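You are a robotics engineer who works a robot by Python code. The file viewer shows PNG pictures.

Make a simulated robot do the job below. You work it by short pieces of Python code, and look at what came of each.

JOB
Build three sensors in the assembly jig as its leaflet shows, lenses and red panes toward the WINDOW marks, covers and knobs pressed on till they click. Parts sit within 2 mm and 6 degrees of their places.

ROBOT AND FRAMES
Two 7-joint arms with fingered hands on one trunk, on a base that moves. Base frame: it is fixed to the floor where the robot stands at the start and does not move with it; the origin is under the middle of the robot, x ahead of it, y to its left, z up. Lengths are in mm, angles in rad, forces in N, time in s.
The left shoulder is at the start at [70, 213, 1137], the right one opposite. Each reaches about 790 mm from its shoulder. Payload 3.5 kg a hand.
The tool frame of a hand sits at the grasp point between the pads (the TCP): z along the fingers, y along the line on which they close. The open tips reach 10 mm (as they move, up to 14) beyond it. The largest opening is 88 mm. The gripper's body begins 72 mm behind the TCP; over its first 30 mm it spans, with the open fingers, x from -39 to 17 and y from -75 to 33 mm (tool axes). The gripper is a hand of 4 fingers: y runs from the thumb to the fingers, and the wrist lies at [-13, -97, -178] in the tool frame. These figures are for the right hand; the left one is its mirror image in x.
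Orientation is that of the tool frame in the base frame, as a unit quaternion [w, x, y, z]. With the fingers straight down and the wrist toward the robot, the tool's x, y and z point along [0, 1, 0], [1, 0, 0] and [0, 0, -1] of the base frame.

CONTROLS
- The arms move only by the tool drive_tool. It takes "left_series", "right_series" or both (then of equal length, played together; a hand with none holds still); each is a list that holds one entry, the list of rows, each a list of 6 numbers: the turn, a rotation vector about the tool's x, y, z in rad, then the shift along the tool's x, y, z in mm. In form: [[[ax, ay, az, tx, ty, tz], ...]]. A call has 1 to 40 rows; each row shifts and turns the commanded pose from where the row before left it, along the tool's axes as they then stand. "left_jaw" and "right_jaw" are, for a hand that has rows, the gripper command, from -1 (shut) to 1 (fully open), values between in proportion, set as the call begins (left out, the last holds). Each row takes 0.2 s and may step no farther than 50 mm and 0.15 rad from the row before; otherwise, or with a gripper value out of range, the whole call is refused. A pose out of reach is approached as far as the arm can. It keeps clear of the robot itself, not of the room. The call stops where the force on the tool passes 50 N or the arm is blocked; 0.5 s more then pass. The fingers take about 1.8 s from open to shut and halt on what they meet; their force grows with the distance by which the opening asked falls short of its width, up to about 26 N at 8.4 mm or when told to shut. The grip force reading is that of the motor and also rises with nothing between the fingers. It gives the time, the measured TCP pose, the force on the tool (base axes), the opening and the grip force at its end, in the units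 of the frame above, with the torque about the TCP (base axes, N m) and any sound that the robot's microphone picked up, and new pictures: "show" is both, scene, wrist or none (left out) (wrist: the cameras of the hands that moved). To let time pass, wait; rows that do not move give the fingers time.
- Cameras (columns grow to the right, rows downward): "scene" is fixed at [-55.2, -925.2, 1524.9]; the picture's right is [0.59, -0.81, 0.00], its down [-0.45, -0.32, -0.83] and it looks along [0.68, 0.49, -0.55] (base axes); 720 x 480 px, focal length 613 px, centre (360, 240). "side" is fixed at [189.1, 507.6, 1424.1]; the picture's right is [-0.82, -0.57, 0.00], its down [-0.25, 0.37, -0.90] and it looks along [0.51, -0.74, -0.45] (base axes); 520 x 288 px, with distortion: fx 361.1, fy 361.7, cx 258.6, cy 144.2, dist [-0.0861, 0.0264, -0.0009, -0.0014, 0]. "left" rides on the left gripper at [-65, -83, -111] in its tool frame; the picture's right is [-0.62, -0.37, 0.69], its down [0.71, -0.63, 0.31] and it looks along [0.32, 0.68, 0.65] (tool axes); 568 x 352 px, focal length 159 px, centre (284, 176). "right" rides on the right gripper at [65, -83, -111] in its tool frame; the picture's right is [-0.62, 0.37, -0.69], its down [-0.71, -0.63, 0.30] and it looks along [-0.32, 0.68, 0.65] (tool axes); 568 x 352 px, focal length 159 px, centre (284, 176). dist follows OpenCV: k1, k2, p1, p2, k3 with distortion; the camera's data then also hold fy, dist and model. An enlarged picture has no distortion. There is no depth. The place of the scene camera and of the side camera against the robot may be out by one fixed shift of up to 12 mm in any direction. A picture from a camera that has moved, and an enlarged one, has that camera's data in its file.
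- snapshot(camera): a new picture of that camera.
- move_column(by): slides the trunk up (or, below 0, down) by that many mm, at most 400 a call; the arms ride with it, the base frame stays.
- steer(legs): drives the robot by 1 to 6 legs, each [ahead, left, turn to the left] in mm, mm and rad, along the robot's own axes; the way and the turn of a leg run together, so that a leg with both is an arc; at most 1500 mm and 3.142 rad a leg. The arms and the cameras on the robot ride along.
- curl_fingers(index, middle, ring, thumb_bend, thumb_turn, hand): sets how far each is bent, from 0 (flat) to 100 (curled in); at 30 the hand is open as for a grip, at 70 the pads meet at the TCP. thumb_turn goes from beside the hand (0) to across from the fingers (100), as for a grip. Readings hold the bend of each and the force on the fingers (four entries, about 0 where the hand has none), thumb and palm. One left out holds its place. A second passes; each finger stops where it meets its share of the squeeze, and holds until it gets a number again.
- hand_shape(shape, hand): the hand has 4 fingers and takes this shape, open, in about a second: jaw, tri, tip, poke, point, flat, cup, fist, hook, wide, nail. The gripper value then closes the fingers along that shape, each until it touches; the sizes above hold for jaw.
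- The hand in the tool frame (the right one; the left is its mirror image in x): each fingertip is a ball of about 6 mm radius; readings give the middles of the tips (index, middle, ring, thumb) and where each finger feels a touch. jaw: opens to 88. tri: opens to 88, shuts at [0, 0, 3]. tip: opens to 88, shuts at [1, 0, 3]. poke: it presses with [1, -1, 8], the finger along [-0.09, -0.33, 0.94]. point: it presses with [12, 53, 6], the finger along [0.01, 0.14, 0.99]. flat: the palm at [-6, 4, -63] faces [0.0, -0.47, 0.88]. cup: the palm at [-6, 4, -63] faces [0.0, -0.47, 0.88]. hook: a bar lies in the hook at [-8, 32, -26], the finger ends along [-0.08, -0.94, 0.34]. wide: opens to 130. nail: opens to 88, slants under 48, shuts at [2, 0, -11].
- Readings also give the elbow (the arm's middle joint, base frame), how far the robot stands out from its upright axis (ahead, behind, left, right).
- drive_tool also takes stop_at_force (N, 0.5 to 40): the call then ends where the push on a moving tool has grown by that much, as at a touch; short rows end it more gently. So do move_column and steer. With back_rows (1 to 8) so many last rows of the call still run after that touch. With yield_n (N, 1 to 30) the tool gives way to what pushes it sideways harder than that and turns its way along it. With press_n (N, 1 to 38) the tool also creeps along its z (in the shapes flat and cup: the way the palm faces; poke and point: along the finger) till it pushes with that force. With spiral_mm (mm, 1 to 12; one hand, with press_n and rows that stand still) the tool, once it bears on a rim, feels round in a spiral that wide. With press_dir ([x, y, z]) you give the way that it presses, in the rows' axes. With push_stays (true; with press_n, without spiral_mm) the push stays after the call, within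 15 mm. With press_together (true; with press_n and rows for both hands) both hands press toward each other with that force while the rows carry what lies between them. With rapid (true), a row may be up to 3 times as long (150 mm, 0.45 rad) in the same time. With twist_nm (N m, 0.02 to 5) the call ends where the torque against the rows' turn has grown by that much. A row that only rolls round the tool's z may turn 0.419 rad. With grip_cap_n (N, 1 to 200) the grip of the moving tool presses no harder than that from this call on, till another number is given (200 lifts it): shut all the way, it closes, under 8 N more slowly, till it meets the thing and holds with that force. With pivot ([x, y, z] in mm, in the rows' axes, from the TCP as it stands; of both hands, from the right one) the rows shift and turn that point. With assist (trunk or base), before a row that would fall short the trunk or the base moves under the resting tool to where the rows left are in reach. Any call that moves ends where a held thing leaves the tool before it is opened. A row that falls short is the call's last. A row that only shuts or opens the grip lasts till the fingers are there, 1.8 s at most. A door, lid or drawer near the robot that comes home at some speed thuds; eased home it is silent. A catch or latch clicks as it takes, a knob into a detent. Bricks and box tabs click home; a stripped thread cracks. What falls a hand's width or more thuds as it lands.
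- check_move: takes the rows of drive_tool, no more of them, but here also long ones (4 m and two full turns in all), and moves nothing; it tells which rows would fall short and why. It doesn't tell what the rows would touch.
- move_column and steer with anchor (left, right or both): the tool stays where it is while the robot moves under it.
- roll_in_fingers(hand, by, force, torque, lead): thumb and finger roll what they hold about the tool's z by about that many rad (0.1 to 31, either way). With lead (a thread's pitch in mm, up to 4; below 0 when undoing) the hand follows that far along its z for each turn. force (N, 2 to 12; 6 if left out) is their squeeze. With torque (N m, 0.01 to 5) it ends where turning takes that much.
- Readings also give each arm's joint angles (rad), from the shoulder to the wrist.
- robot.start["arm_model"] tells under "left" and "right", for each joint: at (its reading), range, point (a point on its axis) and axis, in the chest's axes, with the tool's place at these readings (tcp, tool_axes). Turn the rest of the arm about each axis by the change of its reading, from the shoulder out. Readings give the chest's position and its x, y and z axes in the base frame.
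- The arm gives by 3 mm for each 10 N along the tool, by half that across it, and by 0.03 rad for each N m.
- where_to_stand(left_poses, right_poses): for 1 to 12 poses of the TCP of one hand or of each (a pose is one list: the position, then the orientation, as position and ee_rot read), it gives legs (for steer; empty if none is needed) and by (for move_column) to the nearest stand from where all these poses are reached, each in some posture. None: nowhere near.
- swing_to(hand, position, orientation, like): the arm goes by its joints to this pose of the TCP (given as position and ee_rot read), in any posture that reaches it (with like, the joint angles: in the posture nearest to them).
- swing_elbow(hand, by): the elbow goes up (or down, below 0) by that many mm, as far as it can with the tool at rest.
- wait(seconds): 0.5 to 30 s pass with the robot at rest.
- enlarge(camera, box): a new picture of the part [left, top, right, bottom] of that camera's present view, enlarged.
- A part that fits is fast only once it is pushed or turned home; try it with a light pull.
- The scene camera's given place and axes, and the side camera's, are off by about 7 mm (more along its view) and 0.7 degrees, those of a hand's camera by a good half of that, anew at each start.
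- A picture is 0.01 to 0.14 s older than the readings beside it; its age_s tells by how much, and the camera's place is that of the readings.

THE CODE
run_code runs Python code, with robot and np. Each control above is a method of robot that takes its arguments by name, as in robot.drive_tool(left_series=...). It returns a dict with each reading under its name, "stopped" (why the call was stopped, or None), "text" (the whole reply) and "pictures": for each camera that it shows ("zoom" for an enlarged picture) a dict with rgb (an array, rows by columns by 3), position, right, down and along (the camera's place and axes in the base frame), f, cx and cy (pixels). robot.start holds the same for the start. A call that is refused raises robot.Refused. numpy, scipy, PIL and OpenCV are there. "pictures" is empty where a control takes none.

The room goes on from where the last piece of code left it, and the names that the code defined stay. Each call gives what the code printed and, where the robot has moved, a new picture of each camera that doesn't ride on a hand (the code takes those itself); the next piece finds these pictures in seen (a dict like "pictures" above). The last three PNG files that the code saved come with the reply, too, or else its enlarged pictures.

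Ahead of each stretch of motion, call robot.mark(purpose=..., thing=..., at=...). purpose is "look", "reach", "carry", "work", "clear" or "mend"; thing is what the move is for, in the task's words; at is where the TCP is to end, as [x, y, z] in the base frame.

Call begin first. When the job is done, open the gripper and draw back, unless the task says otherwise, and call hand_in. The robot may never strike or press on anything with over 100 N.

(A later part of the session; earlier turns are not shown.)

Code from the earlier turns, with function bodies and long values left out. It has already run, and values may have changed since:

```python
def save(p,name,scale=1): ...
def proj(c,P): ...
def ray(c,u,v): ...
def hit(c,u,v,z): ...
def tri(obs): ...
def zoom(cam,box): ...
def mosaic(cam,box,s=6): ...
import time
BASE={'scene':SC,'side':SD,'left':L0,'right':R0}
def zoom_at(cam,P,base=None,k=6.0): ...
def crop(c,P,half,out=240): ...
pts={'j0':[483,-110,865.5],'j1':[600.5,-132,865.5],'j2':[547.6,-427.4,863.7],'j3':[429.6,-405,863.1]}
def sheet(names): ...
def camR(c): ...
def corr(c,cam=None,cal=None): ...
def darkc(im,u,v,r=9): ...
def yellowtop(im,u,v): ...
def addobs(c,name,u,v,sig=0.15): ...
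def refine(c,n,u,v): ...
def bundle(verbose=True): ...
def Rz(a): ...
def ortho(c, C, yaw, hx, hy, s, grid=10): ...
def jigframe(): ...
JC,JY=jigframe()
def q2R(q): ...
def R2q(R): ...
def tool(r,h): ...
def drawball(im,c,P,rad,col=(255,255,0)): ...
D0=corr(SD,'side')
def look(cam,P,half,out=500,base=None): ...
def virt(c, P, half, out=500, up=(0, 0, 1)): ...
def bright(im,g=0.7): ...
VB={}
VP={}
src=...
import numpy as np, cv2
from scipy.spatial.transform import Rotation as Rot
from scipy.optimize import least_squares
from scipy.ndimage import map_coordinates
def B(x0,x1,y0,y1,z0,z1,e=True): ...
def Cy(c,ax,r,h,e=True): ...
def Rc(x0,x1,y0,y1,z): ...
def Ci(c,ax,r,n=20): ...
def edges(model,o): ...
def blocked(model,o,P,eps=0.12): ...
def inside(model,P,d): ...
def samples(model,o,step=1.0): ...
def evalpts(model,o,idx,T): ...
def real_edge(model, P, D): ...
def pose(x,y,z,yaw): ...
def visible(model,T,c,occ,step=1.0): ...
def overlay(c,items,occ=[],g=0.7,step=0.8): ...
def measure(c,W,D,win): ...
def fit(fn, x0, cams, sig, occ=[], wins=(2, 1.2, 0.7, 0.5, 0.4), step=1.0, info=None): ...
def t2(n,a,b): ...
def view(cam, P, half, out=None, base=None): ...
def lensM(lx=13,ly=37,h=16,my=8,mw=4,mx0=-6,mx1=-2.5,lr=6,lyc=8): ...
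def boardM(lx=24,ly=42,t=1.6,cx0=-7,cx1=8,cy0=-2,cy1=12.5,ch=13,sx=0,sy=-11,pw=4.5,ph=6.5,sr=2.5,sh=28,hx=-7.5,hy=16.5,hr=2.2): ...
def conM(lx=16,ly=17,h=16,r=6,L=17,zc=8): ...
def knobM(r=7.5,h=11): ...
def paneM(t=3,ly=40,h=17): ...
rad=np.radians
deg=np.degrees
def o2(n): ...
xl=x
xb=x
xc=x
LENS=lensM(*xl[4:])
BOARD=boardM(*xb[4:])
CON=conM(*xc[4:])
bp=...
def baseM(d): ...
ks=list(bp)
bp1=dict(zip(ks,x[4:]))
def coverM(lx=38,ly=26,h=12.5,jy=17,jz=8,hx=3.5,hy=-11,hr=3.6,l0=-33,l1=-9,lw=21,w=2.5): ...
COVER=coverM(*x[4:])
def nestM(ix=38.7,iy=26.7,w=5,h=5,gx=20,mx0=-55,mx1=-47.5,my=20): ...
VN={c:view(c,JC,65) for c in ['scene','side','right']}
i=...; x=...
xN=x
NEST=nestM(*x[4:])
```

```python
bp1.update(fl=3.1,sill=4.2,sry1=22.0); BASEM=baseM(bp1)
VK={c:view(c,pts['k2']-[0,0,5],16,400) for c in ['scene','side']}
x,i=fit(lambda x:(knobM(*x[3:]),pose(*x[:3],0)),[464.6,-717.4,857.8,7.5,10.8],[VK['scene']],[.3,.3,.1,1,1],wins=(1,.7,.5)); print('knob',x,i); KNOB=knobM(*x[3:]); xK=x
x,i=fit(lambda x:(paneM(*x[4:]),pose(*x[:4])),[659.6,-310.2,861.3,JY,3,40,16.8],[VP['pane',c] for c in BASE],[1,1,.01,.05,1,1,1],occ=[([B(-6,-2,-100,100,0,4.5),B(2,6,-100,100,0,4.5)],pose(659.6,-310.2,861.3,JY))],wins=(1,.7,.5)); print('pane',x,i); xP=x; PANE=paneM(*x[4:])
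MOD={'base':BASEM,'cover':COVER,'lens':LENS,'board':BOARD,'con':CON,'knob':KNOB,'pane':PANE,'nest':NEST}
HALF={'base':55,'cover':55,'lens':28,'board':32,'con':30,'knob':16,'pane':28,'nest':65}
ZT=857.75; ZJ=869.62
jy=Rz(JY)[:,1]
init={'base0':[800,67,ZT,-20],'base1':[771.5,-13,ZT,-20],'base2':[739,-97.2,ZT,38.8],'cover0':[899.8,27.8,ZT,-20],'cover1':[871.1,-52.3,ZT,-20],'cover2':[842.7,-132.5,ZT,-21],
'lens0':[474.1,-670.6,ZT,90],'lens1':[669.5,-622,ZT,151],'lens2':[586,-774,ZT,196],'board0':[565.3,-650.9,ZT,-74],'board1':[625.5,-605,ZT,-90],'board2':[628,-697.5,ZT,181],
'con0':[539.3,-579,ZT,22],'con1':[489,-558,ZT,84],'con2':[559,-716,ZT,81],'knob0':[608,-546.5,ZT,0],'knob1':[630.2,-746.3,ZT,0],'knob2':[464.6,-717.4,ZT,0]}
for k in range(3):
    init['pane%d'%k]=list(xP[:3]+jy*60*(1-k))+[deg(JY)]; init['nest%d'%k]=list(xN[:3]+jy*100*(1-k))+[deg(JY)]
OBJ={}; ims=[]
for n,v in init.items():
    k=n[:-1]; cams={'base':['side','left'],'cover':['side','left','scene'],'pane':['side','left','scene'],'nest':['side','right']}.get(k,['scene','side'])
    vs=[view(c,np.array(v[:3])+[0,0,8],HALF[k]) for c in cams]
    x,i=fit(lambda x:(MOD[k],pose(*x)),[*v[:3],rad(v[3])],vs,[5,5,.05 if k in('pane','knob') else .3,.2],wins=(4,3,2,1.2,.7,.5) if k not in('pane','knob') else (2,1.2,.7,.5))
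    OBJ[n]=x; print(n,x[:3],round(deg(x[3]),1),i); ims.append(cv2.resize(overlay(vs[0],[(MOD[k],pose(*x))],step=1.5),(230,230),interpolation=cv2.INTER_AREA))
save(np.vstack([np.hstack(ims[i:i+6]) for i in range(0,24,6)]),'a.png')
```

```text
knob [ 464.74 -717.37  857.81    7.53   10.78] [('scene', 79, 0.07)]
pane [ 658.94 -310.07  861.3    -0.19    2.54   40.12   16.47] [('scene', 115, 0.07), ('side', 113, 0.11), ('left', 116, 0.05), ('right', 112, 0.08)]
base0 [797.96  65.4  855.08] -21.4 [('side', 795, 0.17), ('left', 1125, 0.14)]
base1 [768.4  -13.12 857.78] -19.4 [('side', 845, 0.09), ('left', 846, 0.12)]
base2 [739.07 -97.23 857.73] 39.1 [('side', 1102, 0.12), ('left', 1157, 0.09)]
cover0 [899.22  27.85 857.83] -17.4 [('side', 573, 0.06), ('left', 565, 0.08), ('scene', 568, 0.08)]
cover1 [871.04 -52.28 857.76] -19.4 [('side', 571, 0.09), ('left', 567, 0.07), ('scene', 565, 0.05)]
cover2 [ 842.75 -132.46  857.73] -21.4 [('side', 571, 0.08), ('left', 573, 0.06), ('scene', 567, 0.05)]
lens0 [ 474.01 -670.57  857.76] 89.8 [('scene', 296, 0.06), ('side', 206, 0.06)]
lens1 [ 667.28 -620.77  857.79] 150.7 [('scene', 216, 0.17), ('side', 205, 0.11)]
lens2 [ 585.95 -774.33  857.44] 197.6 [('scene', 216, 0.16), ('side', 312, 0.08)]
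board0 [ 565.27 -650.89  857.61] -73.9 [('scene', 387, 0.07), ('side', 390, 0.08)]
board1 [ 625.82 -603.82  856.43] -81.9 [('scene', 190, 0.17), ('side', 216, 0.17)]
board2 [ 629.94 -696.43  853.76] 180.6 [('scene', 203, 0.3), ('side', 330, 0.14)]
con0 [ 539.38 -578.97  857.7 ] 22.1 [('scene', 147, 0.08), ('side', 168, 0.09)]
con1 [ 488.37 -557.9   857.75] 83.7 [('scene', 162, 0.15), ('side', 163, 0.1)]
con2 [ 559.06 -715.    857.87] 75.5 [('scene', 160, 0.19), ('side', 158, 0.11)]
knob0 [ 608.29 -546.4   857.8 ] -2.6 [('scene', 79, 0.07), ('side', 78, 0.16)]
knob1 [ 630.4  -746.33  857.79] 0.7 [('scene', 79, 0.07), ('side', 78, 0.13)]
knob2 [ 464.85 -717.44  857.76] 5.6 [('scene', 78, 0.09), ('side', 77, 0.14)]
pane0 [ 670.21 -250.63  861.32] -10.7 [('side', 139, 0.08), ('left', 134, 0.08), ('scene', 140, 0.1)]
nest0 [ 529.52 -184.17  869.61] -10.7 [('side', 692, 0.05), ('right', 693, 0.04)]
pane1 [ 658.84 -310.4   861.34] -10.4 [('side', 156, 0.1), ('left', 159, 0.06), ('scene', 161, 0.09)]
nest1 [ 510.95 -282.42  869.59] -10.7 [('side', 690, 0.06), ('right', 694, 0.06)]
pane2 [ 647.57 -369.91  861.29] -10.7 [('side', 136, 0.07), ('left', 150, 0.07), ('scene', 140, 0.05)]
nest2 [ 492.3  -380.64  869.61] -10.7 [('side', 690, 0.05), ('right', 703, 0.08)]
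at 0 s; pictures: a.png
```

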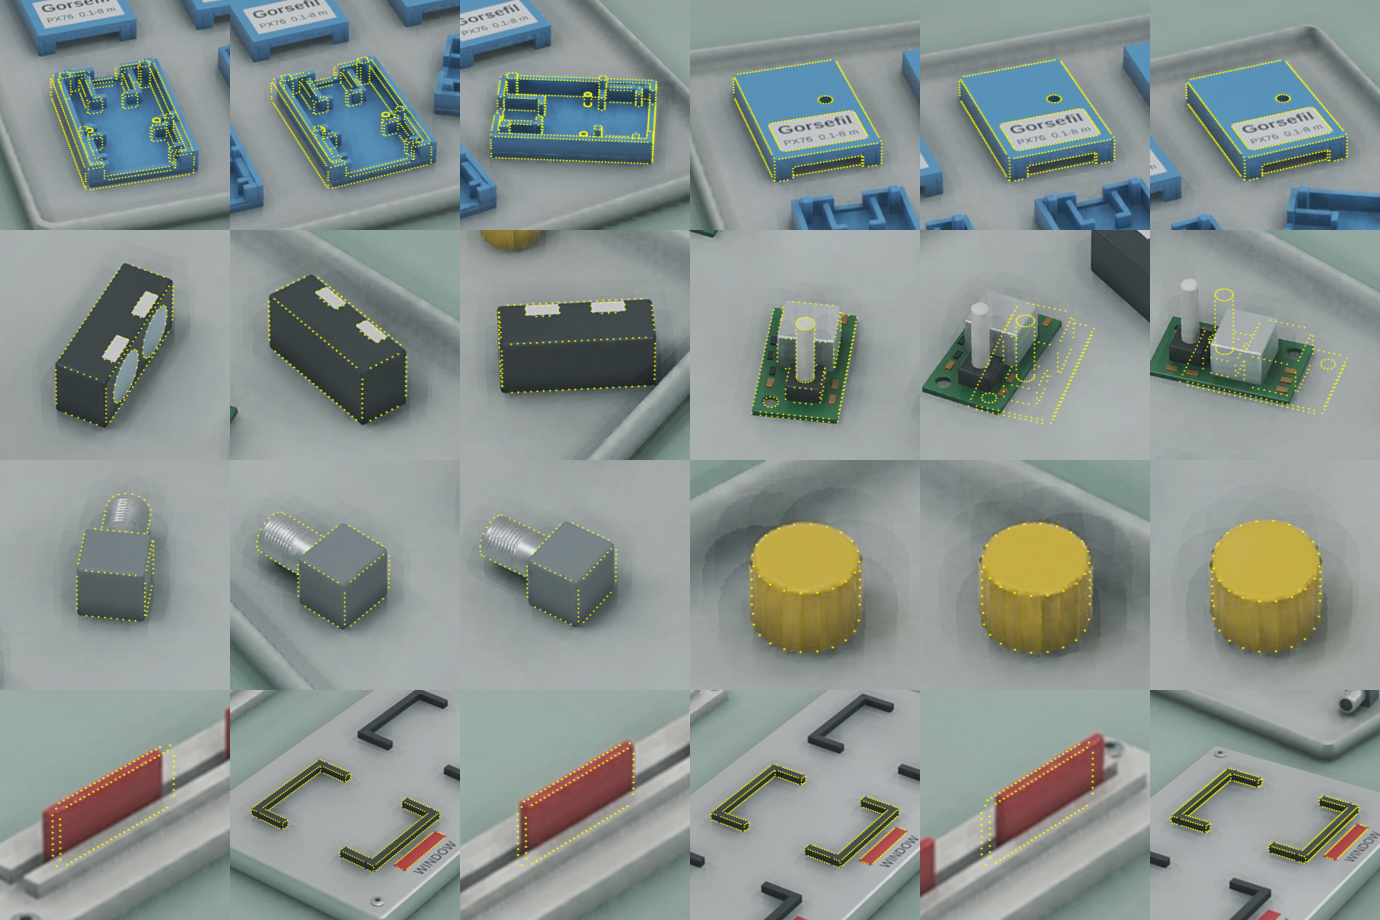

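```python
def gradim(c,mm):
    P=c.get('ppm',c['f']/150); f=cv2.GaussianBlur(np.sqrt(c['rgb'].astype(np.float32))*16,(0,0),1.0)
    gx=cv2.Sobel(f,cv2.CV_32F,1,0)/8; gy=cv2.Sobel(f,cv2.CV_32F,0,1)/8
    a=(gx*gx).sum(2);b=(gx*gy).sum(2);d=(gy*gy).sum(2); m=np.sqrt(a+d)+1e-6; k=np.minimum(m/5,1)/m**2*(m>0.8)
    if 'valid' in c: k=k*c['valid']
    return [cv2.GaussianBlur((t*k).astype(np.float32),(0,0),mm) for t in (a,b,d)]
def search(model,x0,cams,rx=6,ry=6,ra=6,st=0.75,sa=2,occ=[]):
    best=(-1,None); g=np.array([[a,b,0] for a in np.arange(-rx,rx+1e-6,st) for b in np.arange(-ry,ry+1e-6,st)])@Rz(x0[3]).T
    G=[gradim(c,0.45*st*c['f']/np.linalg.norm(x0[:3]-c['position'])+0.5) for c in cams]
    for da in np.arange(-ra,ra+1e-6,sa):
        sc=0
        for c,(a,b,d) in zip(cams,G):
            _,_,W,D=visible(model,pose(*x0[:3],x0[3]+rad(da)),c,occ,1.5)
            if not len(W): continue
            t=proj(c,W+D)-proj(c,W); t/=np.linalg.norm(t,axis=1)[:,None]+1e-9; nx,ny=-t[:,1],t[:,0]
            uv=np.round(proj(c,W[None]+g[:,None])).astype(int); u=np.clip(uv[...,0],0,a.shape[1]-1); v=np.clip(uv[...,1],0,a.shape[0]-1)
            A,Bm,Dm=a[v,u],b[v,u],d[v,u]; sc=sc+(A*nx*nx+2*Bm*nx*ny+Dm*ny*ny-0.3*(A+Dm)).sum(1)
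        j=np.argmax(sc)
        if sc[j]>best[0]: best=(sc[j],np.r_[x0[:3]+g[j],x0[3]+rad(da)])
    return best[1]
def locate(n,cams,rx=4,ry=4,ra=4,occ=[],zs=0.2,x0=None,half=None):
    k=n[:-1]; x0=np.array(OBJ[n] if x0 is None else x0,float)
    vs=[c if isinstance(c,dict) else view(c,x0[:3]+[0,0,8],half or HALF[k]) for c in cams]
    x1=search(MOD[k],x0,vs,rx,ry,0 if k=='knob' else ra,occ=occ)
    x,i=fit(lambda x:(MOD[k],pose(*x)),x1,vs,[3,3,zs,.1 if k!='knob' else 1e-4],occ=occ,wins=(1.2,.8,.5,.4))
    return x,i,vs
def fmt(x): return '%s %.1f'%(np.round(x[:3],2),deg(x[3]))
def tiles(ims,s=350,n=4):
    ims=[cv2.resize(i,(s,s),interpolation=cv2.INTER_AREA if i.shape[0]>s else cv2.INTER_CUBIC) for i in ims]
    n=min(n,len(ims))
    while len(ims)%n: ims.append(np.zeros((s,s,3),np.uint8))
    return np.vstack([np.hstack(ims[i:i+n]) for i in range(0,len(ims),n)])
RACK=([B(-6,-2,-100,100,0,4.5),B(2,6,-100,100,0,4.5)],pose(658.9,-310.2,861.3,JY))
ims=[]
for n,x0 in {'base0':[797,67,ZT,rad(-20)],'board1':[625.5,-594,ZT,rad(-90)],'board2':[628,-687,ZT,rad(181)],'pane0':list(xP[:3]+jy*64)+[JY],'pane1':list(xP[:3])+[JY],'pane2':list(xP[:3]-jy*64)+[JY]}.items():
    p=n[0]=='p'
    x,i,vs=locate(n,['side','left'] if n=='base0' else ['scene','side'],1 if p else 6,6,0 if p else 6,occ=[RACK] if p else [],x0=x0,zs=.05 if p else .2); OBJ[n]=x; print(n,fmt(x),i); ims.append(overlay(vs[0],[(MOD[n[:-1]],pose(*x))],step=1.5))
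save(tiles(ims,230,6),'a.png')
```

```text
base0 [795.58  64.38 857.94] -21.4 [('side', 1046, 0.09), ('left', 1097, 0.09)]
board1 [ 624.11 -592.45  857.68] -89.2 [('scene', 364, 0.08), ('side', 358, 0.09)]
board2 [ 626.66 -687.54  857.81] 181.1 [('scene', 388, 0.08), ('side', 305, 0.08)]
pane0 [ 671.27 -245.44  861.3 ] -11.2 [('scene', 118, 0.09), ('side', 111, 0.1)]
pane1 [ 659.05 -309.51  861.31] -11.1 [('scene', 118, 0.09), ('side', 110, 0.11)]
pane2 [ 646.89 -373.69  861.3 ] -11.0 [('scene', 118, 0.07), ('side', 114, 0.08)]
at 0 s; pictures: a.png
```

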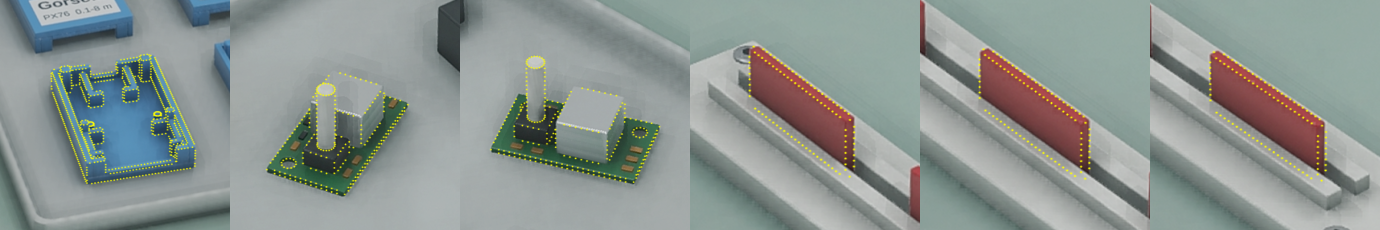

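```python
AM=robot.start['arm_model']
ARM={h:{k:np.array(v,float) for k,v in AM[h].items()} for h in AM}
for h in ARM: ARM[h]['axis']/=np.linalg.norm(ARM[h]['axis'],axis=1)[:,None]
def rodv(a,t):
    K=np.array([[0,-a[2],a[1]],[a[2],0,-a[0]],[-a[1],a[0],0]]); return np.eye(3)+np.sin(t)[:,None,None]*K+(1-np.cos(t))[:,None,None]*(K@K)
def fkv(h,Q):
    m=ARM[h]; N=len(Q); R=np.tile(np.eye(3),(N,1,1)); t=np.zeros((N,3)); Ps=[];As=[]
    for j in range(7):
        Ps.append(R@m['point'][j]+t); As.append(R@m['axis'][j]); Rj=rodv(m['axis'][j],Q[:,j]-m['at'][j])
        t=t+np.einsum('nij,nj->ni',R,m['point'][j]-Rj@m['point'][j]); R=R@Rj
    return R@m['tcp']+t,R@m['tool_axes'].T,np.stack(Ps,1),np.stack(As,1)
def ikv(h,P,Rt,Q,it=40,mar=0.04):
    lo,hi=ARM[h]['range'].T; lo=lo+mar;hi=hi-mar; Q=np.clip(Q.copy(),lo,hi)
    for k in range(it):
        p,R,Ps,As=fkv(h,Q); e=np.c_[(P-p)/300,Rot.from_matrix(Rt@R.transpose(0,2,1)).as_rotvec()]
        J=np.concatenate([np.cross(As,p[:,None]-Ps)/300,As],2).transpose(0,2,1)
        for _ in range(2):
            dq=np.einsum('nji,nj->ni',J,np.linalg.solve(J@J.transpose(0,2,1)+0.002*np.eye(6),e[...,None])[...,0])
            J=J*~(((Q<=lo)&(dq<0))|((Q>=hi)&(dq>0)))[:,None,:]
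        Q=np.clip(Q+dq*np.minimum(1,0.4/(np.abs(dq).max(1)[:,None]+1e-9)),lo,hi)
    return Q,np.linalg.norm(e,axis=1)<0.004
def Rpsi(d): a=rad(d); y=np.array([np.cos(a),np.sin(a),0]); z=np.array([0,0,-1.]); return np.array([np.cross(y,z),y,z]).T
def reach(h,stand,Pl,psis,ns=6):
    bx,by,hd,cz=stand; Rb=Rz(rad(hd)); rng=np.random.default_rng(0); lo,hi=ARM[h]['range'].T
    P=np.array([Rb.T@(np.array(p)-[bx,by,cz])-[3.3,-2,0] for p in Pl for s in psis]); Rt=np.array([Rb.T@Rpsi(s) for p in Pl for s in psis])
    N=len(P); Q0=np.concatenate([np.tile(ARM[h]['at'],(N,1))]+[rng.uniform(lo,hi,(N,7))*0.7+0.3*ARM[h]['at'] for _ in range(ns-1)])
    Q,ok=ikv(h,np.tile(P,(ns,1)),np.tile(Rt,(ns,1,1)),Q0,50); return ok.reshape(ns,len(Pl),len(psis)).any(0)
psis=list(range(-180,180,20))
def show(h,stand,ns):
    ok=reach(h,stand,[OBJ[n][:3]+[0,0,18] for n in ns],psis)
    print(h,stand); print(' '*8+' '.join('%4d'%p for p in psis))
    for n,o in zip(ns,ok): print('%-8s'%n+' '.join('   #' if k else '   .' for k in o))
for st_ in [(170,-250,-11,1136),(170,-250,-11,1276)]:
    show('right',st_,['nest0','nest2','pane0','lens0','lens1','lens2','con1','con2','base2'])
    show('left',st_,['nest0','nest2','pane0','base0','base2','cover0','cover2'])
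```

```text
right (170, -250, -11, 1136)
        -180 -160 -140 -120 -100  -80  -60  -40  -20    0   20   40   60   80  100  120  140  160
nest0      .    .    .    .    .    .    .    .    .    .    #    #    #    #    #    #    #    #
nest2      #    #    #    #    #    #    #    #    .    .    .    .    #    #    #    #    #    #
pane0      .    .    .    .    .    .    .    .    #    #    #    #    #    #    #    #    #    .
lens0      #    #    #    #    #    #    #    #    #    #    #    #    #    #    #    #    #    #
lens1      #    #    #    #    #    #    #    #    #    #    #    #    #    #    #    #    #    .
lens2      #    #    #    #    #    #    #    #    #    #    #    #    #    #    #    #    .    #
con1       #    #    #    #    #    #    #    .    .    .    #    #    #    #    #    #    #    #
con2       #    #    #    #    #    #    #    #    #    #    #    #    #    #    #    #    #    #
base2      .    .    .    .    .    .    .    .    .    .    .    .    .    .    .    .    .    .
left (170, -250, -11, 1136)
        -180 -160 -140 -120 -100  -80  -60  -40  -20    0   20   40   60   80  100  120  140  160
nest0      #    #    #    #    #    #    .    .    .    .    .    #    #    #    #    #    #    #
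nest2      #    #    #    #    #    #    #    #    #    .    .    .    .    .    .    .    .    #
pane0      #    #    #    #    #    #    #    #    #    #    #    #    #    #    .    #    #    #
base0      .    .    .    .    #    #    #    #    #    #    #    #    #    #    #    #    #    .
base2      #    #    #    #    #    #    #    #    #    #    #    #    #    #    #    #    #    #
cover0     .    .    .    .    .    .    .    #    #    #    #    #    #    .    .    .    .    .
cover2     .    .    .    .    .    #    #    #    #    #    #    #    #    #    .    .    .    .
right (170, -250, -11, 1276)
        -180 -160 -140 -120 -100  -80  -60  -40  -20    0   20   40   60   80  100  120  140  160
nest0      .    .    .    .    .    .    .    .    #    .    #    #    #    #    #    #    #    .
nest2      #    #    #    #    #    .    .    #    #    #    #    #    #    #    #    #    #    #
pane0      .    .    .    .    .    .    #    #    #    #    #    #    #    #    #    .    .    .
lens0      #    #    #    #    #    #    #    #    #    #    #    #    #    #    #    #    #    #
lens1      .    .    #    #    #    #    #    #    #    #    #    #    #    #    .    .    .    .
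lens2      .    #    #    #    #    #    #    #    #    #    #    #    #    .    .    .    .    .
con1       #    #    #    #    #    #    #    #    #    #    #    #    #    #    #    #    #    #
con2       #    #    #    #    #    #    #    #    #    #    #    #    #    #    #    #    #    #
base2      .    .    .    .    .    .    .    .    .    .    .    .    .    .    .    .    .    .
left (170, -250, -11, 1276)
        -180 -160 -140 -120 -100  -80  -60  -40  -20    0   20   40   60   80  100  120  140  160
nest0      #    #    #    #    #    #    #    #    #    #    #    #    #    #    #    #    #    #
nest2      #    #    #    #    #    #    #    #    #    #    .    .    .    .    .    .    .    .
pane0      #    #    #    #    #    #    #    #    #    #    #    #    #    #    #    #    .    #
base0      .    .    .    .    .    .    #    #    #    #    #    #    #    #    #    .    .    .
base2      .    .    #    #    #    #    #    #    #    #    #    #    #    #    #    #    #    .
cover0     .    .    .    .    .    .    .    .    #    #    #    #    .    .    .    .    .    .
cover2     .    .    .    .    .    .    #    #    #    #    #    #    #    .    .    .    .    .
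at 0 s; pictures: none, as the robot has not moved
```

```python
def track(h,P,Rt,Q,it=6,mar=0.03):
    lo,hi=ARM[h]['range'].T; mid=(lo+hi)/2; hw=(hi-lo)/2; lo=lo+mar;hi=hi-mar
    for k in range(it):
        p,R,Ps,As=fkv(h,Q); e=np.c_[(P-p)/300,Rot.from_matrix(Rt@R.transpose(0,2,1)).as_rotvec()]
        J=np.concatenate([np.cross(As,p[:,None]-Ps)/300,As],2).transpose(0,2,1)
        g=-0.15*((Q-mid)/hw)**7*(k<it-2)
        for _ in range(2):
            Ji=J.transpose(0,2,1)@np.linalg.inv(J@J.transpose(0,2,1)+0.001*np.eye(6))
            dq=(Ji@(e-(J@g[...,None])[...,0])[...,None])[...,0]+g
            m=~(((Q<=lo)&(dq<0))|((Q>=hi)&(dq>0))); J=J*m[:,None,:]; g=g*m
        Q=np.clip(Q+dq*np.minimum(1,0.2/(np.abs(dq).max(1)[:,None]+1e-9)),lo,hi)
    p,R,Ps,As=fkv(h,Q); e=np.c_[(P-p)/300,Rot.from_matrix(Rt@R.transpose(0,2,1)).as_rotvec()]
    return Q,np.linalg.norm(e,axis=1)<0.005,Ps
def ranges(h,stands,ns,dz=20):
    S=np.array([s for s in stands for n in ns],float); W=np.array([OBJ[n][:3]+[0,0,dz] for s in stands for n in ns])
    Rb=Rot.from_euler('z',S[:,2:3],degrees=True).as_matrix(); P=np.einsum('nji,nj->ni',Rb,W-S[:,[0,1,3]])-[3.3,-2,0]
    sh=ARM[h]['point'][1]; a0=deg(np.arctan2(P[:,1]-sh[1],P[:,0]-sh[0]))+(25 if h=='right' else -25)
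    def RR(a): return Rot.from_euler('z',a[:,None],degrees=True).as_matrix()@Rpsi(0)
    Q=np.tile(ARM[h]['at'],(len(P),1))
    for t in np.linspace(0.1,1,10): Q,ok,_=track(h,ARM[h]['tcp']*(1-t)+P*t,RR(a0*t),Q)
    Q,ok0,_=track(h,P,RR(a0),Q,15); out=[]
    for s in (-1,1):
        q=Q.copy(); alive=ok0.copy(); lim=a0.copy()
        for k in range(1,45):
            q,ok,_=track(h,P,RR(a0+s*5*k),q); alive&=ok; lim=np.where(alive,a0+s*5*k,lim)
            if not alive.any(): break
        out.append(np.where(ok0,lim+S[:,2],np.nan))
    return np.stack(out,1).reshape(len(stands),len(ns),2)
stands=[(x,y,hd,cz) for (x,y) in [(170,-250),(210,-50),(190,-150)] for hd in (-11,-35) for cz in (1036,1136,1236)]
for h,ns in [('right',['nest0','nest1','nest2','pane0','lens0','lens1','lens2','con1','con2']),('left',['nest0','nest2','base0','base2','cover0','cover2'])]:
    r_=ranges(h,stands,ns); print(h,ns)
    for s,a in zip(stands,r_): print(s,' '.join('%5.0f:%-4.0f'%tuple(b) for b in a))
o,d=ray(D0,445,235); o2_,d2=ray(D0,478,285)
for o,d in [(o,d),(o2_,d2),ray(D0,430,160)]:
    t=-(o[:2]@d[:2])/(d[:2]@d[:2]); print(o+t*d)
```

```text
right ['nest0', 'nest1', 'nest2', 'pane0', 'lens0', 'lens1', 'lens2', 'con1', 'con2']
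(170, -250, -11, 1036)    -9:171    -54:196    nan:nan    -29:146    -36:179   -183:142   -208:122    nan:nan   -229:201 
(170, -250, -11, 1136)     6:161    -24:186    nan:nan    -24:141   -231:179   -193:142   -213:127    nan:nan   -229:201 
(170, -250, -11, 1236)     6:151    -14:176   -178:187    -29:126   -231:189   -158:107   -178:87    -211:179   -229:206 
(170, -250, -35, 1036)    34:94     -11:134    -53:162    nan:nan   -159:191    -70:65    -138:57    -129:186   -119:96  
(170, -250, -35, 1136)    39:89      -1:129    -33:152    nan:nan   -224:186    -70:65    -133:52    -139:161   -119:91  
(170, -250, -35, 1236)    -6:84      -1:119    -28:147    nan:nan   -224:191    -95:50    -118:37    -129:171   -114:76  
(210, -50, -11, 1036)   nan:nan    nan:nan    nan:nan   -106:224   -254:181   -154:61    -135:10    -244:171   -174:51  
(210, -50, -11, 1136)   nan:nan    nan:nan    nan:nan   -111:219   -254:181   -149:56    -130:10    -244:171   -169:46  
(210, -50, -11, 1236)  -178:187     -2:178   -218:172   -106:224   -249:181   -139:46    -120:-5    -244:181   -154:31  
(210, -50, -35, 1036)   -58:167   -108:177   -213:177    -48:117   -191:74    -104:21     -89:-24   -235:195   -127:18  
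(210, -50, -35, 1136)   -33:157    -98:167   -213:167    -48:112   -186:69     -99:16     nan:nan   -235:195   -122:13  
(210, -50, -35, 1236)   -28:147    -73:157   -213:162    -53:102   -166:49     -84:1      nan:nan   -235:195   -112:3   
(190, -150, -11, 1036)   -54:196    nan:nan    nan:nan    -64:206   -244:176   -174:106   -168:57     -14:176   -230:200 
(190, -150, -11, 1136)   -29:186    nan:nan    nan:nan    -59:201   -244:176   -169:96    -163:52    -229:181   -240:200 
(190, -150, -11, 1236)    -9:181   -178:187   -197:178    -59:171   -244:186   -154:81    -148:42    -229:186   -195:90  
(190, -150, -35, 1036)   -11:139    -53:162   -107:173    -18:92    -236:199    -85:45    -117:18    -163:187   -149:56  
(190, -150, -35, 1136)    -1:129    -33:152    -92:163    -18:87    -236:199    -85:45    -117:18    -223:182   -149:56  
(190, -150, -35, 1236)    -1:119    -28:147    -72:158    -43:77    -231:204    -80:30    -102:3     -223:187   -134:41  
left ['nest0', 'nest2', 'base0', 'base2', 'cover0', 'cover2']
(170, -250, -11, 1036)   nan:nan   -212:13    -102:143   -245:190    -47:78     -98:97  
(170, -250, -11, 1136)   nan:nan   -202:-7    -102:143   -245:190    -47:78     -93:92  
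(170, -250, -11, 1236)  -202:168   -192:-17    -82:123   -245:190    -32:63     -83:82  
(170, -250, -35, 1036)   nan:nan    nan:nan    -58:32     nan:nan    -75:120   -157:163 
(170, -250, -35, 1136)   nan:nan    nan:nan    -73:47    -222:198    -70:115   -157:168 
(170, -250, -35, 1236)   nan:nan   -232:133   -113:172   -227:198    -60:105   -127:138 
(210, -50, -11, 1036)  -213:12    -122:-72   -255:100   -260:55     -86:79    -103:27  
(210, -50, -11, 1136)  -203:-13   -117:-72   -255:185   -260:55     -86:79    -103:27  
(210, -50, -11, 1236)  -193:-18   -112:-42   -145:140   -165:55     -71:64     -88:22  
(210, -50, -35, 1036)   nan:nan   -213:-23   -228:-23   -247:168   -141:139   -170:130 
(210, -50, -35, 1136)   nan:nan   -203:-28   -233:192   -242:168   -131:134   -165:130 
(210, -50, -35, 1236)  -232:133   -193:-28   -238:192   -247:168   -116:119   -140:105 
(190, -150, -11, 1036)  -225:-65   -176:-26   -148:162   -253:87     -72:83    -108:52  
(190, -150, -11, 1136)  -215:-60   -171:-36   -148:167   -248:97     -72:83    -103:52  
(190, -150, -11, 1236)  -205:10    -161:-36   -118:137   -263:92     -57:68     -88:47  
(190, -150, -35, 1036)   nan:nan   -261:19     nan:nan   -232:183   -110:135   -184:161 
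(190, -150, -35, 1136)   nan:nan   -231:4     -224:21    -232:183   -105:130   -259:166 
(190, -150, -35, 1236)   nan:nan   -221:-11   -229:206   -242:183    -90:115   -144:131 
[ 184.47    0.3  1074.16]
[117.22 -15.07 992.42]
[ 229.47   21.92 1199.92]
at 0 s; pictures: none, as the robot has not moved
```

```python
def inN(k,x,y,z=0): o=OBJ['nest%d'%k]; return np.r_[o[:3]+Rz(o[3])@[x,y,z],o[3]]
for k in range(3): OBJ['wp%d'%k]=inN(k,-33,0); OBJ['wl%d'%k]=inN(k,-21,0); OBJ['wc%d'%k]=inN(k,26,0)
reqR=[('pane0',-10.7),('pane2',-10.7),('wp0',-10.7),('wp1',-10.7),('wp2',-10.7),('wl0',79.3),('wl1',79.3),('wl2',79.3),('wc0',79.3),('wc2',79.3),('lens0',179.8),('lens1',-119.3),('lens2',-72.4),('con0',112),('con1',173.7),('con2',165.5)]
def score(h,stands,req,dz):
    r_=ranges(h,stands,[n for n,_ in req],dz); p=np.array([a for _,a in req]); return np.nan_to_num(np.minimum(p-r_[...,0],r_[...,1]-p),nan=-99)
t0=time.time()
stands=[(x,y,hd,cz) for x in (60,100,140,180) for y in (-330,-270,-210,-150) for hd in (-11,5,20) for cz in (1150,1260)]
m=score('right',stands,reqR,25); print(time.time()-t0); print([n for n,_ in reqR])
for i in np.argsort(-np.minimum(m,25).sum(1))[:10]: print(stands[i],m[i].round().astype(int))
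reqL=[('base0',-111.4),('base1',-109.4),('base2',-51),('cover0',-107.4),('cover2',-111.4),('nest0',-100.7),('nest1',-100.7),('nest2',-100.7)]
stands=[(x,y,hd,cz) for x in (150,180,210) for y in (-150,-100,-50,0) for hd in (-15,-25,-35) for cz in (1136,1200)]
m=score('left',stands,reqL,20); print([n for n,_ in reqL])
for i in np.argsort(-np.minimum(m,25).sum(1))[:10]: print(stands[i],m[i].round().astype(int))
stands=[(x,y,hd,cz) for x in (120,150,180) for y in (-200,-150,-100,-50,0) for hd in (0,-11,-25) for cz in (1136,)]
m=score('left',stands,reqL,20)[:,[0,1,2,5,6,7]]
for i in np.argsort(-np.minimum(m,35).sum(1))[:10]: print(stands[i],m[i].round().astype(int))
```

```text
20.63508701324463
['pane0', 'pane2', 'wp0', 'wp1', 'wp2', 'wl0', 'wl1', 'wl2', 'wc0', 'wc2', 'lens0', 'lens1', 'lens2', 'con0', 'con1', 'con2']
(60, -270, 20, 1260) [ 86 175  52 153 169 149 136 130 148 137  11  31  88  97  25  38]
(60, -330, 20, 1260) [ 35 138  17 145 157 113 139 131 102 136  14  39 117 101  36  44]
(100, -270, 5, 1260) [ 69  82   0  40 164  92 119 120  99 121  11  28  94 102  26  47]
(100, -330, 20, 1260) [ 43 166   7 140 153 104 138 130 114 134   0  91 160  94  25  36]
(60, -330, 5, 1150) [ 40  56  -7  26 157  80 117 127  71 133  18  20 116 102  28  46]
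(60, -330, 5, 1260) [ 25  46  -7  16 157  70 112 122  51 138  28   0  86 107  33  46]
(100, -330, 5, 1260) [ 43  60 -15   2 153  79  99 120  69 120  15  31 129  96  22  49]
(60, -270, 5, 1150) [ 25  73  14  68 -34 105 126 123 101 130  14  16  87  98  28  49]
(100, -270, -11, 1150) [ 25  46 -16  13  85  60  91 109  51 116  18   4  79  96  16  52]
(100, -270, 20, 1260) [ 69 174  43 149 -54 135 134  48 155 128   2  78 121  89  17  34]
['base0', 'base1', 'base2', 'cover0', 'cover2', 'nest0', 'nest1', 'nest2']
(210, 0, -35, 1136) [128 142 202  24  34 136  87  62]
(210, -50, -35, 1200) [121 135 196  14  39 132  89  68]
(210, 0, -35, 1200) [133 142 202  14  24 119  82  62]
(210, -50, -25, 1136) [130 133 198   7  21 125  81  55]
(180, -50, -35, 1136) [126 134 204   3  28  23 113  82]
(210, -100, -25, 1200) [123 136 187  -4  26  35  79  67]
(180, 0, -35, 1136) [133 145 210   4  12 136  96  70]
(210, -50, -25, 1200) [135 138 198  -3  16 100  76  60]
(210, 0, -25, 1136) [136 144 131   2  10 101  74  41]
(180, -50, -35, 1200) [131 139 204  -7  18 132 108  77]
(150, -50, -25, 1136) [ 49 151 220 127  98  63]
(150, 0, -25, 1136) [ 40  56 115 116  86  40]
(150, -100, -25, 1136) [ 48 140 209 127 117  84]
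(180, 0, -25, 1136) [141 153 123 115  77  38]
(180, -50, -25, 1136) [135 147 211 126  90  64]
(180, -100, -11, 1136) [ 27  68 123 109  81  46]
(180, -100, -25, 1136) [128 136 201  24 108  75]
(180, -150, -11, 1136) [ 21 143 143 113  95  66]
(180, -50, -11, 1136) [ 28  44 103  98  67  18]
(120, -50, -25, 1136) [  9  35 103 124 107  60]
at 0 s; pictures: none, as the robot has not moved
```

```python
ST=dict(robot.start); LOG=[]
def upd(r,quiet=False,h=None):
    ST.update({k:v for k,v in r.items() if k!='pictures'}); LOG.append({k:v for k,v in r.items() if k!='pictures'})
    if r.get('stopped'): print('STOPPED:',r['stopped'])
    for k,v in r.items():
        if k not in robot.start and k!='pictures': print(k,':',v)
    if not quiet:
        for hh in ([h] if h else ['left','right']): print(hh,'t',r['time_s'],'s',np.round(state(hh),2),'F',r[hh+'_wrist_force'],'gap',r[hh+'_finger_gap'],'grip',r[hh+'_grip_force'],'ff',r[hh+'_finger forces'])
    return r
PSI={'left':0.,'right':0.}
def s2R(s): return Rot.from_rotvec([rad(s[4]),rad(s[5]),0]).as_matrix()@Rpsi(s[3])
def T2s(p,R,near):
    z=R[:,2]; ax=np.cross([0,0,-1.],z); n=np.linalg.norm(ax); tv=ax/(n+1e-12)*np.arctan2(n,-z[2]); y=Rot.from_rotvec(-tv).apply(R[:,1])
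    a=deg(np.arctan2(y[1],y[0])); a+=360*round((near-a)/360); return np.r_[p,a,deg(tv[:2])]
def state(h):
    s=T2s(*tool(ST,h),PSI[h]); PSI[h]=s[3]; return s
def S6(p,psi,tx=0,ty=0): return np.r_[np.array(p,float)[:3],psi,tx,ty]
def path(s0,ways,blend=30,v=45,w=0.135,acc=14):
    W=[np.array(s0,float)]+[np.array(x,float) for x in ways]; sc=np.r_[1,1,1,[rad(1)*v/w]*3]
    ln=lambda d: max(np.linalg.norm(d[:3]),np.linalg.norm(d[3:]*sc[3:]))
    pts_=[W[0]]
    for i in range(1,len(W)-1):
        a=W[i-1]-W[i]; b=W[i+1]-W[i]; bl=blend[i-1] if np.ndim(blend) else blend
        A=W[i]+a*min(0.5,bl/(ln(a)+1e-9)); Bq=W[i]+b*min(0.5,bl/(ln(b)+1e-9))
        pts_+=[(1-t)**2*A+2*t*(1-t)*W[i]+t*t*Bq for t in np.linspace(0,1,12)]
    pts_.append(W[-1]); pts_=np.array(pts_); L=np.r_[0,np.cumsum([ln(d)+1e-9 for d in np.diff(pts_,axis=0)])]
    for n in range(1,200):
        k=np.arange(n); prof=np.minimum(v,acc*np.minimum(k+1,n-k-0.4))
        if prof.sum()>=L[-1]: break
    u=np.cumsum(prof)/prof.sum()*L[-1]
    return np.array([[np.interp(t,L,pts_[:,j]) for j in range(6)] for t in u])
def torows(s0,S):
    rows=[]; p,R=s0[:3],s2R(s0)
    for s in S:
        R2=s2R(s); rows.append([float(t) for t in np.r_[Rot.from_matrix(R.T@R2).as_rotvec(),R.T@(s[:3]-p)]]); p,R=s[:3],R2
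    return rows
def jawv(gap): return float(np.clip(gap/44-1,-1,1))
def send(h,rows,gap=None,quiet=False,**kw):
    for i in range(0,len(rows),40):
        a={h+'_series':[rows[i:i+40]]}
        if gap is not None and i==0: a[h+'_jaw']=jawv(gap)
        r=robot.drive_tool(**a,**kw)
        if r.get('stopped'): break
    return r
def go(h,ways,gap=None,blend=30,v=45,acc=14,quiet=False,**kw):
    s0=state(h); S=path(s0,ways,blend,v,acc=acc); r=send(h,torows(s0,S),gap,**kw)
    if not r.get('stopped'): PSI[h]=S[-1][3]
    return upd(r,quiet,h)
def check(h,ways,blend=30,s0=None):
    s0=state(h); S=path(s0,ways,blend); rows=torows(s0,S)
    if len(rows)>40: rows=torows(s0,S[np.linspace(0,len(S)-1,40).round().astype(int)])
    t=robot.check_move(**{h+'_series':[rows]})['text']; print(len(S),'rows:',t); return t
def drive_to(x,y,hd,**kw):
    bx,by,bh=ST['robot x, y, heading']; th=rad(hd)-bh; d=(Rz(-bh)@[x-bx,y-by,0])[:2]
    A=np.array([[np.sin(th),np.cos(th)-1],[1-np.cos(th),np.sin(th)]])/th if abs(th)>1e-4 else np.eye(2)
    a,l=np.linalg.solve(A,d); r=robot.steer(legs=[[float(a),float(l),float(th)]],**kw)
    for h in PSI: PSI[h]+=deg(th)
    upd(r); print(r['robot x, y, heading'],r['chest position']); return r
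def mark(purpose,thing,at): robot.mark(purpose=purpose,thing=thing,at=[float(a) for a in at[:3]])
mark('reach','sensor base',[739,-97,866])
r=drive_to(170,-40,-25); print(r['text'])
```

```text
left t 2.1 s [ 678.6  -286.7  1142.9   -24.5     0.25    0.03] F [-0.8, 0.6, -0.9] gap 87.6 grip 0.0 ff [0.1, 0.0, 0.0, 0.0, 0.0, 0.0]
right t 2.1 s [ 286.2  -591.3  1101.4   -24.59    0.29    0.19] F [0.5, -0.2, -0.2] gap 87.6 grip 0.0 ff [0.1, 0.0, 0.1, 0.0, 0.0, 0.1]
[168.2, -37.7, -0.429] [174.2, -43.4, 1137.5]
time_s: 2.1
left_position: [678.6, -286.7, 1142.9]
left_ee_rot: [-0.002, 0.841, 0.541, 0.001]
left_wrist_force: [-0.8, 0.6, -0.9]
left_ft_torque: [0.02, 0.0, 0.03]
left_finger_gap: 87.6
left_grip_force: 0.0
left_shape: jaw
left_bend: [30.0, 30.0, 30.0, 30.0, 97.0]
left_finger forces: [0.1, 0.0, 0.0, 0.0, 0.0, 0.0]
left_fingertips: [[-5.3, 49.0, 2.4], [9.1, 50.2, 3.1], [22.7, 50.2, 0.1], [0.2, -49.8, 1.6]]
left_joint angles: [2.623, -0.15, 0.73, 1.347, 0.742, -0.574, -0.002]
left_elbow: [444.3, 0.9, 1379.9]
right_position: [286.2, -591.3, 1101.4]
right_ee_rot: [-0.003, 0.841, 0.54, 0.0]
right_wrist_force: [0.5, -0.2, -0.2]
right_ft_torque: [0.05, 0.0, 0.01]
right_finger_gap: 87.6
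right_grip_force: 0.0
right_shape: jaw
right_bend: [30.0, 30.0, 30.0, 30.0, 97.0]
right_finger forces: [0.1, 0.0, 0.1, 0.0, 0.0, 0.1]
right_fingertips: [[5.3, 48.5, 1.9], [-9.1, 50.0, 3.2], [-23.3, 50.9, -0.8], [0.1, -49.8, 1.1]]
right_joint angles: [2.962, 0.047, -1.267, 2.11, -0.888, -0.471, -0.635]
right_elbow: [183.7, -327.5, 1423.3]
trunk travel left (down, up): [-700.0, 140.0]
robot x, y, heading: [168.2, -37.7, -0.429]
stands out: [628.0, 265.0, 271.0, 517.0]
chest position: [174.2, -43.4, 1137.5]
chest axes: [[0.9094, -0.416, -0.0034], [0.416, 0.9094, 0.002], [0.0023, -0.0032, 1.0]]
at 2 s; pictures: scene, side
```

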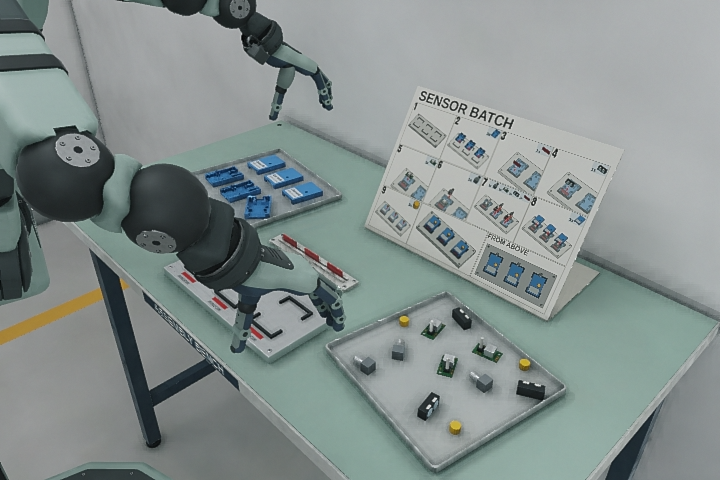

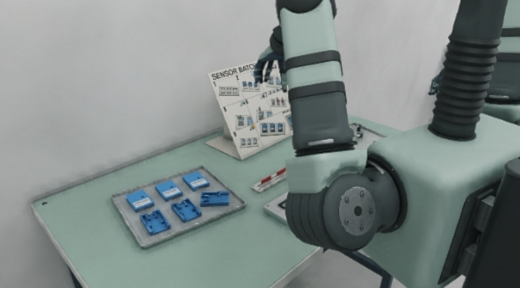

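```python
def dT(T,d): return (T[0]+d[:3],Rot.from_rotvec(d[3:]).as_matrix()@T[1])
def dcam(c,d,piv):
    R=Rot.from_rotvec(d[3:]).as_matrix(); o=dict(c); o['position']=piv+R@(c['position']-piv)+d[:3]
    for k in('right','down','along'): o[k]=R@c[k]
    return o
def fitm(items,views,occ=[],wins=(2,1.2,.8,.5,.4),csig=(1,1,1,.004,.004,.004),step=1.0,piv=None):
    # items: [model,T,sig6|None]; views of hand cameras share one 6-dof correction per camera (about piv)
    free=[i for i,it in enumerate(items) if it[2] is not None]; hc=sorted({v['cam'] for v in views if v['cam'] in('left','right')}) if csig is not None else []
    pv={h:(piv if piv is not None else np.array(ST[h+'_position'])) for h in hc}
    sig=np.concatenate([np.array(items[i][2],float) for i in free]+[np.array(csig,float)]*len(hc)); x=np.zeros(len(sig))
    for c in views:
        if 'fl' not in c: c['fl']=cv2.GaussianBlur(np.sqrt(c['rgb'].astype(np.float32))*16,(0,0),1.0)
    def un(x):
        Ts=[dT(it[1],x[6*free.index(i):6*free.index(i)+6]) if i in free else it[1] for i,it in enumerate(items)]
        o=6*len(free); return Ts,[dcam(v,x[o+6*hc.index(v['cam']):][:6],pv[v['cam']]) if v['cam'] in hc else v for v in views]
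    for win in wins:
        Ts,cs=un(x); data=[]
        for j,c in enumerate(cs):
            for i,it in enumerate(items):
                u,v=proj(c,Ts[i][0]); H=c['rgb'].shape[0]; m=60*c['f']/np.linalg.norm(Ts[i][0]-c['position'])
                if not(-m<u<H+m and -m<v<H+m): continue
                _,_,W,D=visible(it[0],Ts[i],c,list(occ)+[(o[0],Ts[k]) for k,o in enumerate(items) if k!=i and np.linalg.norm(Ts[k][0]-Ts[i][0])<90],step)
                if not len(W): continue
                q,n,mm,w=measure(c,W,D,win); k=w>0
                if k.sum()>3: data.append((j,i,(W[k]-Ts[i][0])@Ts[i][1],q[k],n[k],mm[k],np.sqrt(w[k])*c.get('w',1)))
        def res(x,raw=False):
            Ts,cs=un(x); out=[]
            for j,i,P,q,n,mm,w in data:
                e=((proj(cs[j],P@Ts[i][1].T+Ts[i][0])-q)*n).sum(1)*mm
                out.append(e if raw else w*np.sign(e)*np.sqrt(np.log1p((e/(0.3*win))**2))*win)
            return out if raw else np.concatenate(out+[x/sig])
        s=least_squares(res,x,x_scale=sig,max_nfev=8); x=s.x
    Ts,cs=un(x); o=6*len(free)
    return dict(T=Ts,views=cs,dc={h:x[o+6*k:o+6*k+6] for k,h in enumerate(hc)},piv=pv,sd=np.sqrt(np.diag(np.linalg.inv(s.jac.T@s.jac))),
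        inf=[(cs[d[0]]['cam'][:2],d[1],len(a),round(float(np.median(np.abs(a))),2)) for d,a in zip(data,res(x,True))])
def item(n,sig=None): return [MOD[n[:-1]],pose(*OBJ[n]),sig]
def snap(h): return robot.snapshot(camera=h)['pictures'][h]
HE=[]
def record(h,b,F):
    c=dcam(corr(b,h),F['dc'][h],F['piv'][h]); HE.append(dict(h=h,p0=np.array(b['position'],float),R0=camR(b),p=c['position'],R=camR(c),tool=tool(ST,h),base=list(ST['robot x, y, heading']),q=ST[h+'_joint angles']))
def f6(d): return '%s mm %s deg'%(np.round(d[:3],2),np.round(deg(d[3:]),2))
ims=[]
for h,ns in [('left',['nest0','nest1','nest2','base2','cover2']),('right',['nest0','nest1','nest2','con1','con0','base2','cover2'])]:
    b=snap(h); vs=[view(h,OBJ[n][:3],HALF[n[:-1]],base=b) for n in ns]
    F=fitm([item(n) for n in ns],vs,wins=(4,3,2,1.2,.8,.5),csig=(3,3,3,.01,.01,.01),step=1.5); print(h,f6(F['dc'][h]),F['sd'],F['inf']); record(h,b,F)
    ims+=[overlay(v,[item(n)[:2]],step=1.5) for v,n in list(zip(F['views'],ns))[:5]]
save(tiles(ims,280,5),'a.png')
```

```text
left [-1.07  0.24 -0.7 ] mm [-0.11 -0.16  0.01] deg [0.17 0.21 0.1  0.   0.   0.  ] [('le', 0, 181, 0.1), ('le', 1, 17, 0.25), ('le', 1, 215, 0.17), ('le', 2, 33, 0.14), ('le', 2, 188, 0.15), ('le', 3, 802, 0.12), ('le', 4, 101, 0.21)]
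right [-0.01 -0.53  1.23] mm [-0.08 -0.05  0.08] deg [0.16 0.24 0.2  0.   0.   0.  ] [('ri', 1, 10, 0.08), ('ri', 1, 276, 0.07), ('ri', 2, 41, 0.08), ('ri', 1, 98, 0.05), ('ri', 2, 451, 0.05), ('ri', 3, 113, 0.09), ('ri', 3, 9, 0.09), ('ri', 4, 90, 0.13)]
at 2 s; pictures: a.png
```

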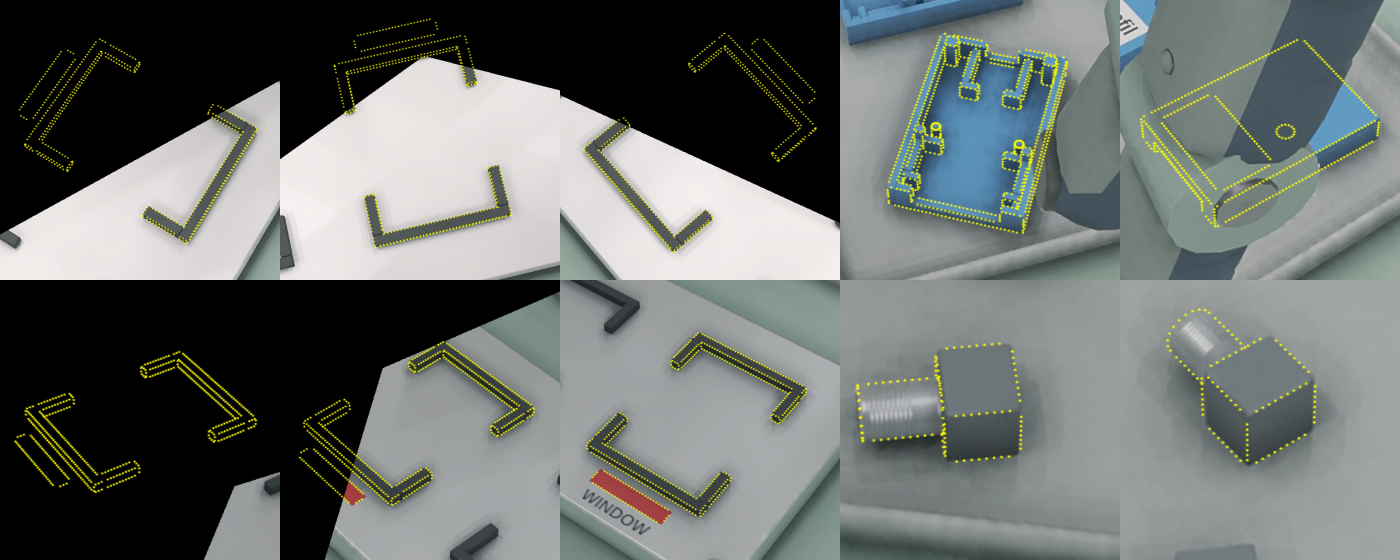

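```python
o=OBJ['base2']; tgt=S6(o[:3]+[0,0,50],deg(o[3])-90)
check('left',[tgt+[0,0,50,0,0,0],tgt],60)
mark('reach','sensor base',o[:3]+[0,0,12])
r=upd(robot.hand_shape(shape='tri',hand='left'),h='left'); print(r['left_fingertips'])
r=go('left',[tgt+[0,0,50,0,0,0],tgt],gap=66,blend=60); print(tgt,r['left_fingertips'],r['left_joint angles'],r['chest position'])
def tipsW(h): p,R=tool(ST,h); return np.array(ST[h+'_fingertips'])@R.T+p
def showtips(im,c,h):
    for t in tipsW(h): drawball(im,c,t,6,(0,255,255))
    return im
b=snap('left'); ns=['base2','base1']; vs=[view('left',OBJ[n][:3]+[0,0,8],60,base=b) for n in ns]
F=fitm([item(n) for n in ns],vs,wins=(3,2,1.2,.8,.5),csig=(3,3,3,.01,.01,.01)); print(f6(F['dc']['left']),F['sd'],F['inf']); record('left',b,F)
v2=view('side',o[:3]+[0,0,35],60)
save(tiles([showtips(overlay(F['views'][0],[item('base2')[:2]]),vs[0],'left'),showtips(bright(v2['rgb']),v2,'left')],650),'a.png'); save(b,'b.png',1.5)
```

```text
10 rows: every row is in reach
left fingertips at the last pose, as now bent (base frame): [[764.0, -137.0, 907.0], [775.0, -129.0, 906.0], [786.0, -120.0, 909.0], [706.0, -57.0, 907.0]]
left t 3.0 s [ 678.2  -286.2  1145.2   -24.5     0.16   -0.03] F [-0.6, 0.3, 0.2] gap 86.3 grip 0.0 ff [0.1, 0.0, 0.0, 0.1, 0.0, 0.0]
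[[-6.8, 48.8, 2.2], [6.8, 49.7, 3.0], [20.5, -5.9, -43.5], [0.2, -49.8, 1.6]]
left joints allow a turn about the tool's z of : [3.665, -2.443]
left t 6.1 s [738.3  -94.9  907.9  -51.1   -0.07  -0.15] F [-0.1, 0.6, -0.9] gap 66.9 grip 0.1 ff [0.0, 0.0, 0.0, 0.1, 0.0, 0.1]
[739.07 -97.23 907.73 -50.93   0.     0.  ] [[-6.7, 39.7, 3.1], [7.4, 39.2, 3.1], [21.3, -6.3, -46.0], [-0.1, -39.1, 3.0]] [2.327, 0.51, 0.353, 1.902, 0.18, 0.058, -0.784] [172.6, -40.8, 1135.7]
[-1.42 -2.21  1.58] mm [1.39 0.62 0.64] deg [0.05 0.05 0.08 0.   0.   0.  ] [('le', 0, 1101, 0.16), ('le', 1, 27, 0.27), ('le', 0, 157, 0.17), ('le', 1, 979, 0.15)]
at 6 s; pictures: scene, side, a.png, b.png
```

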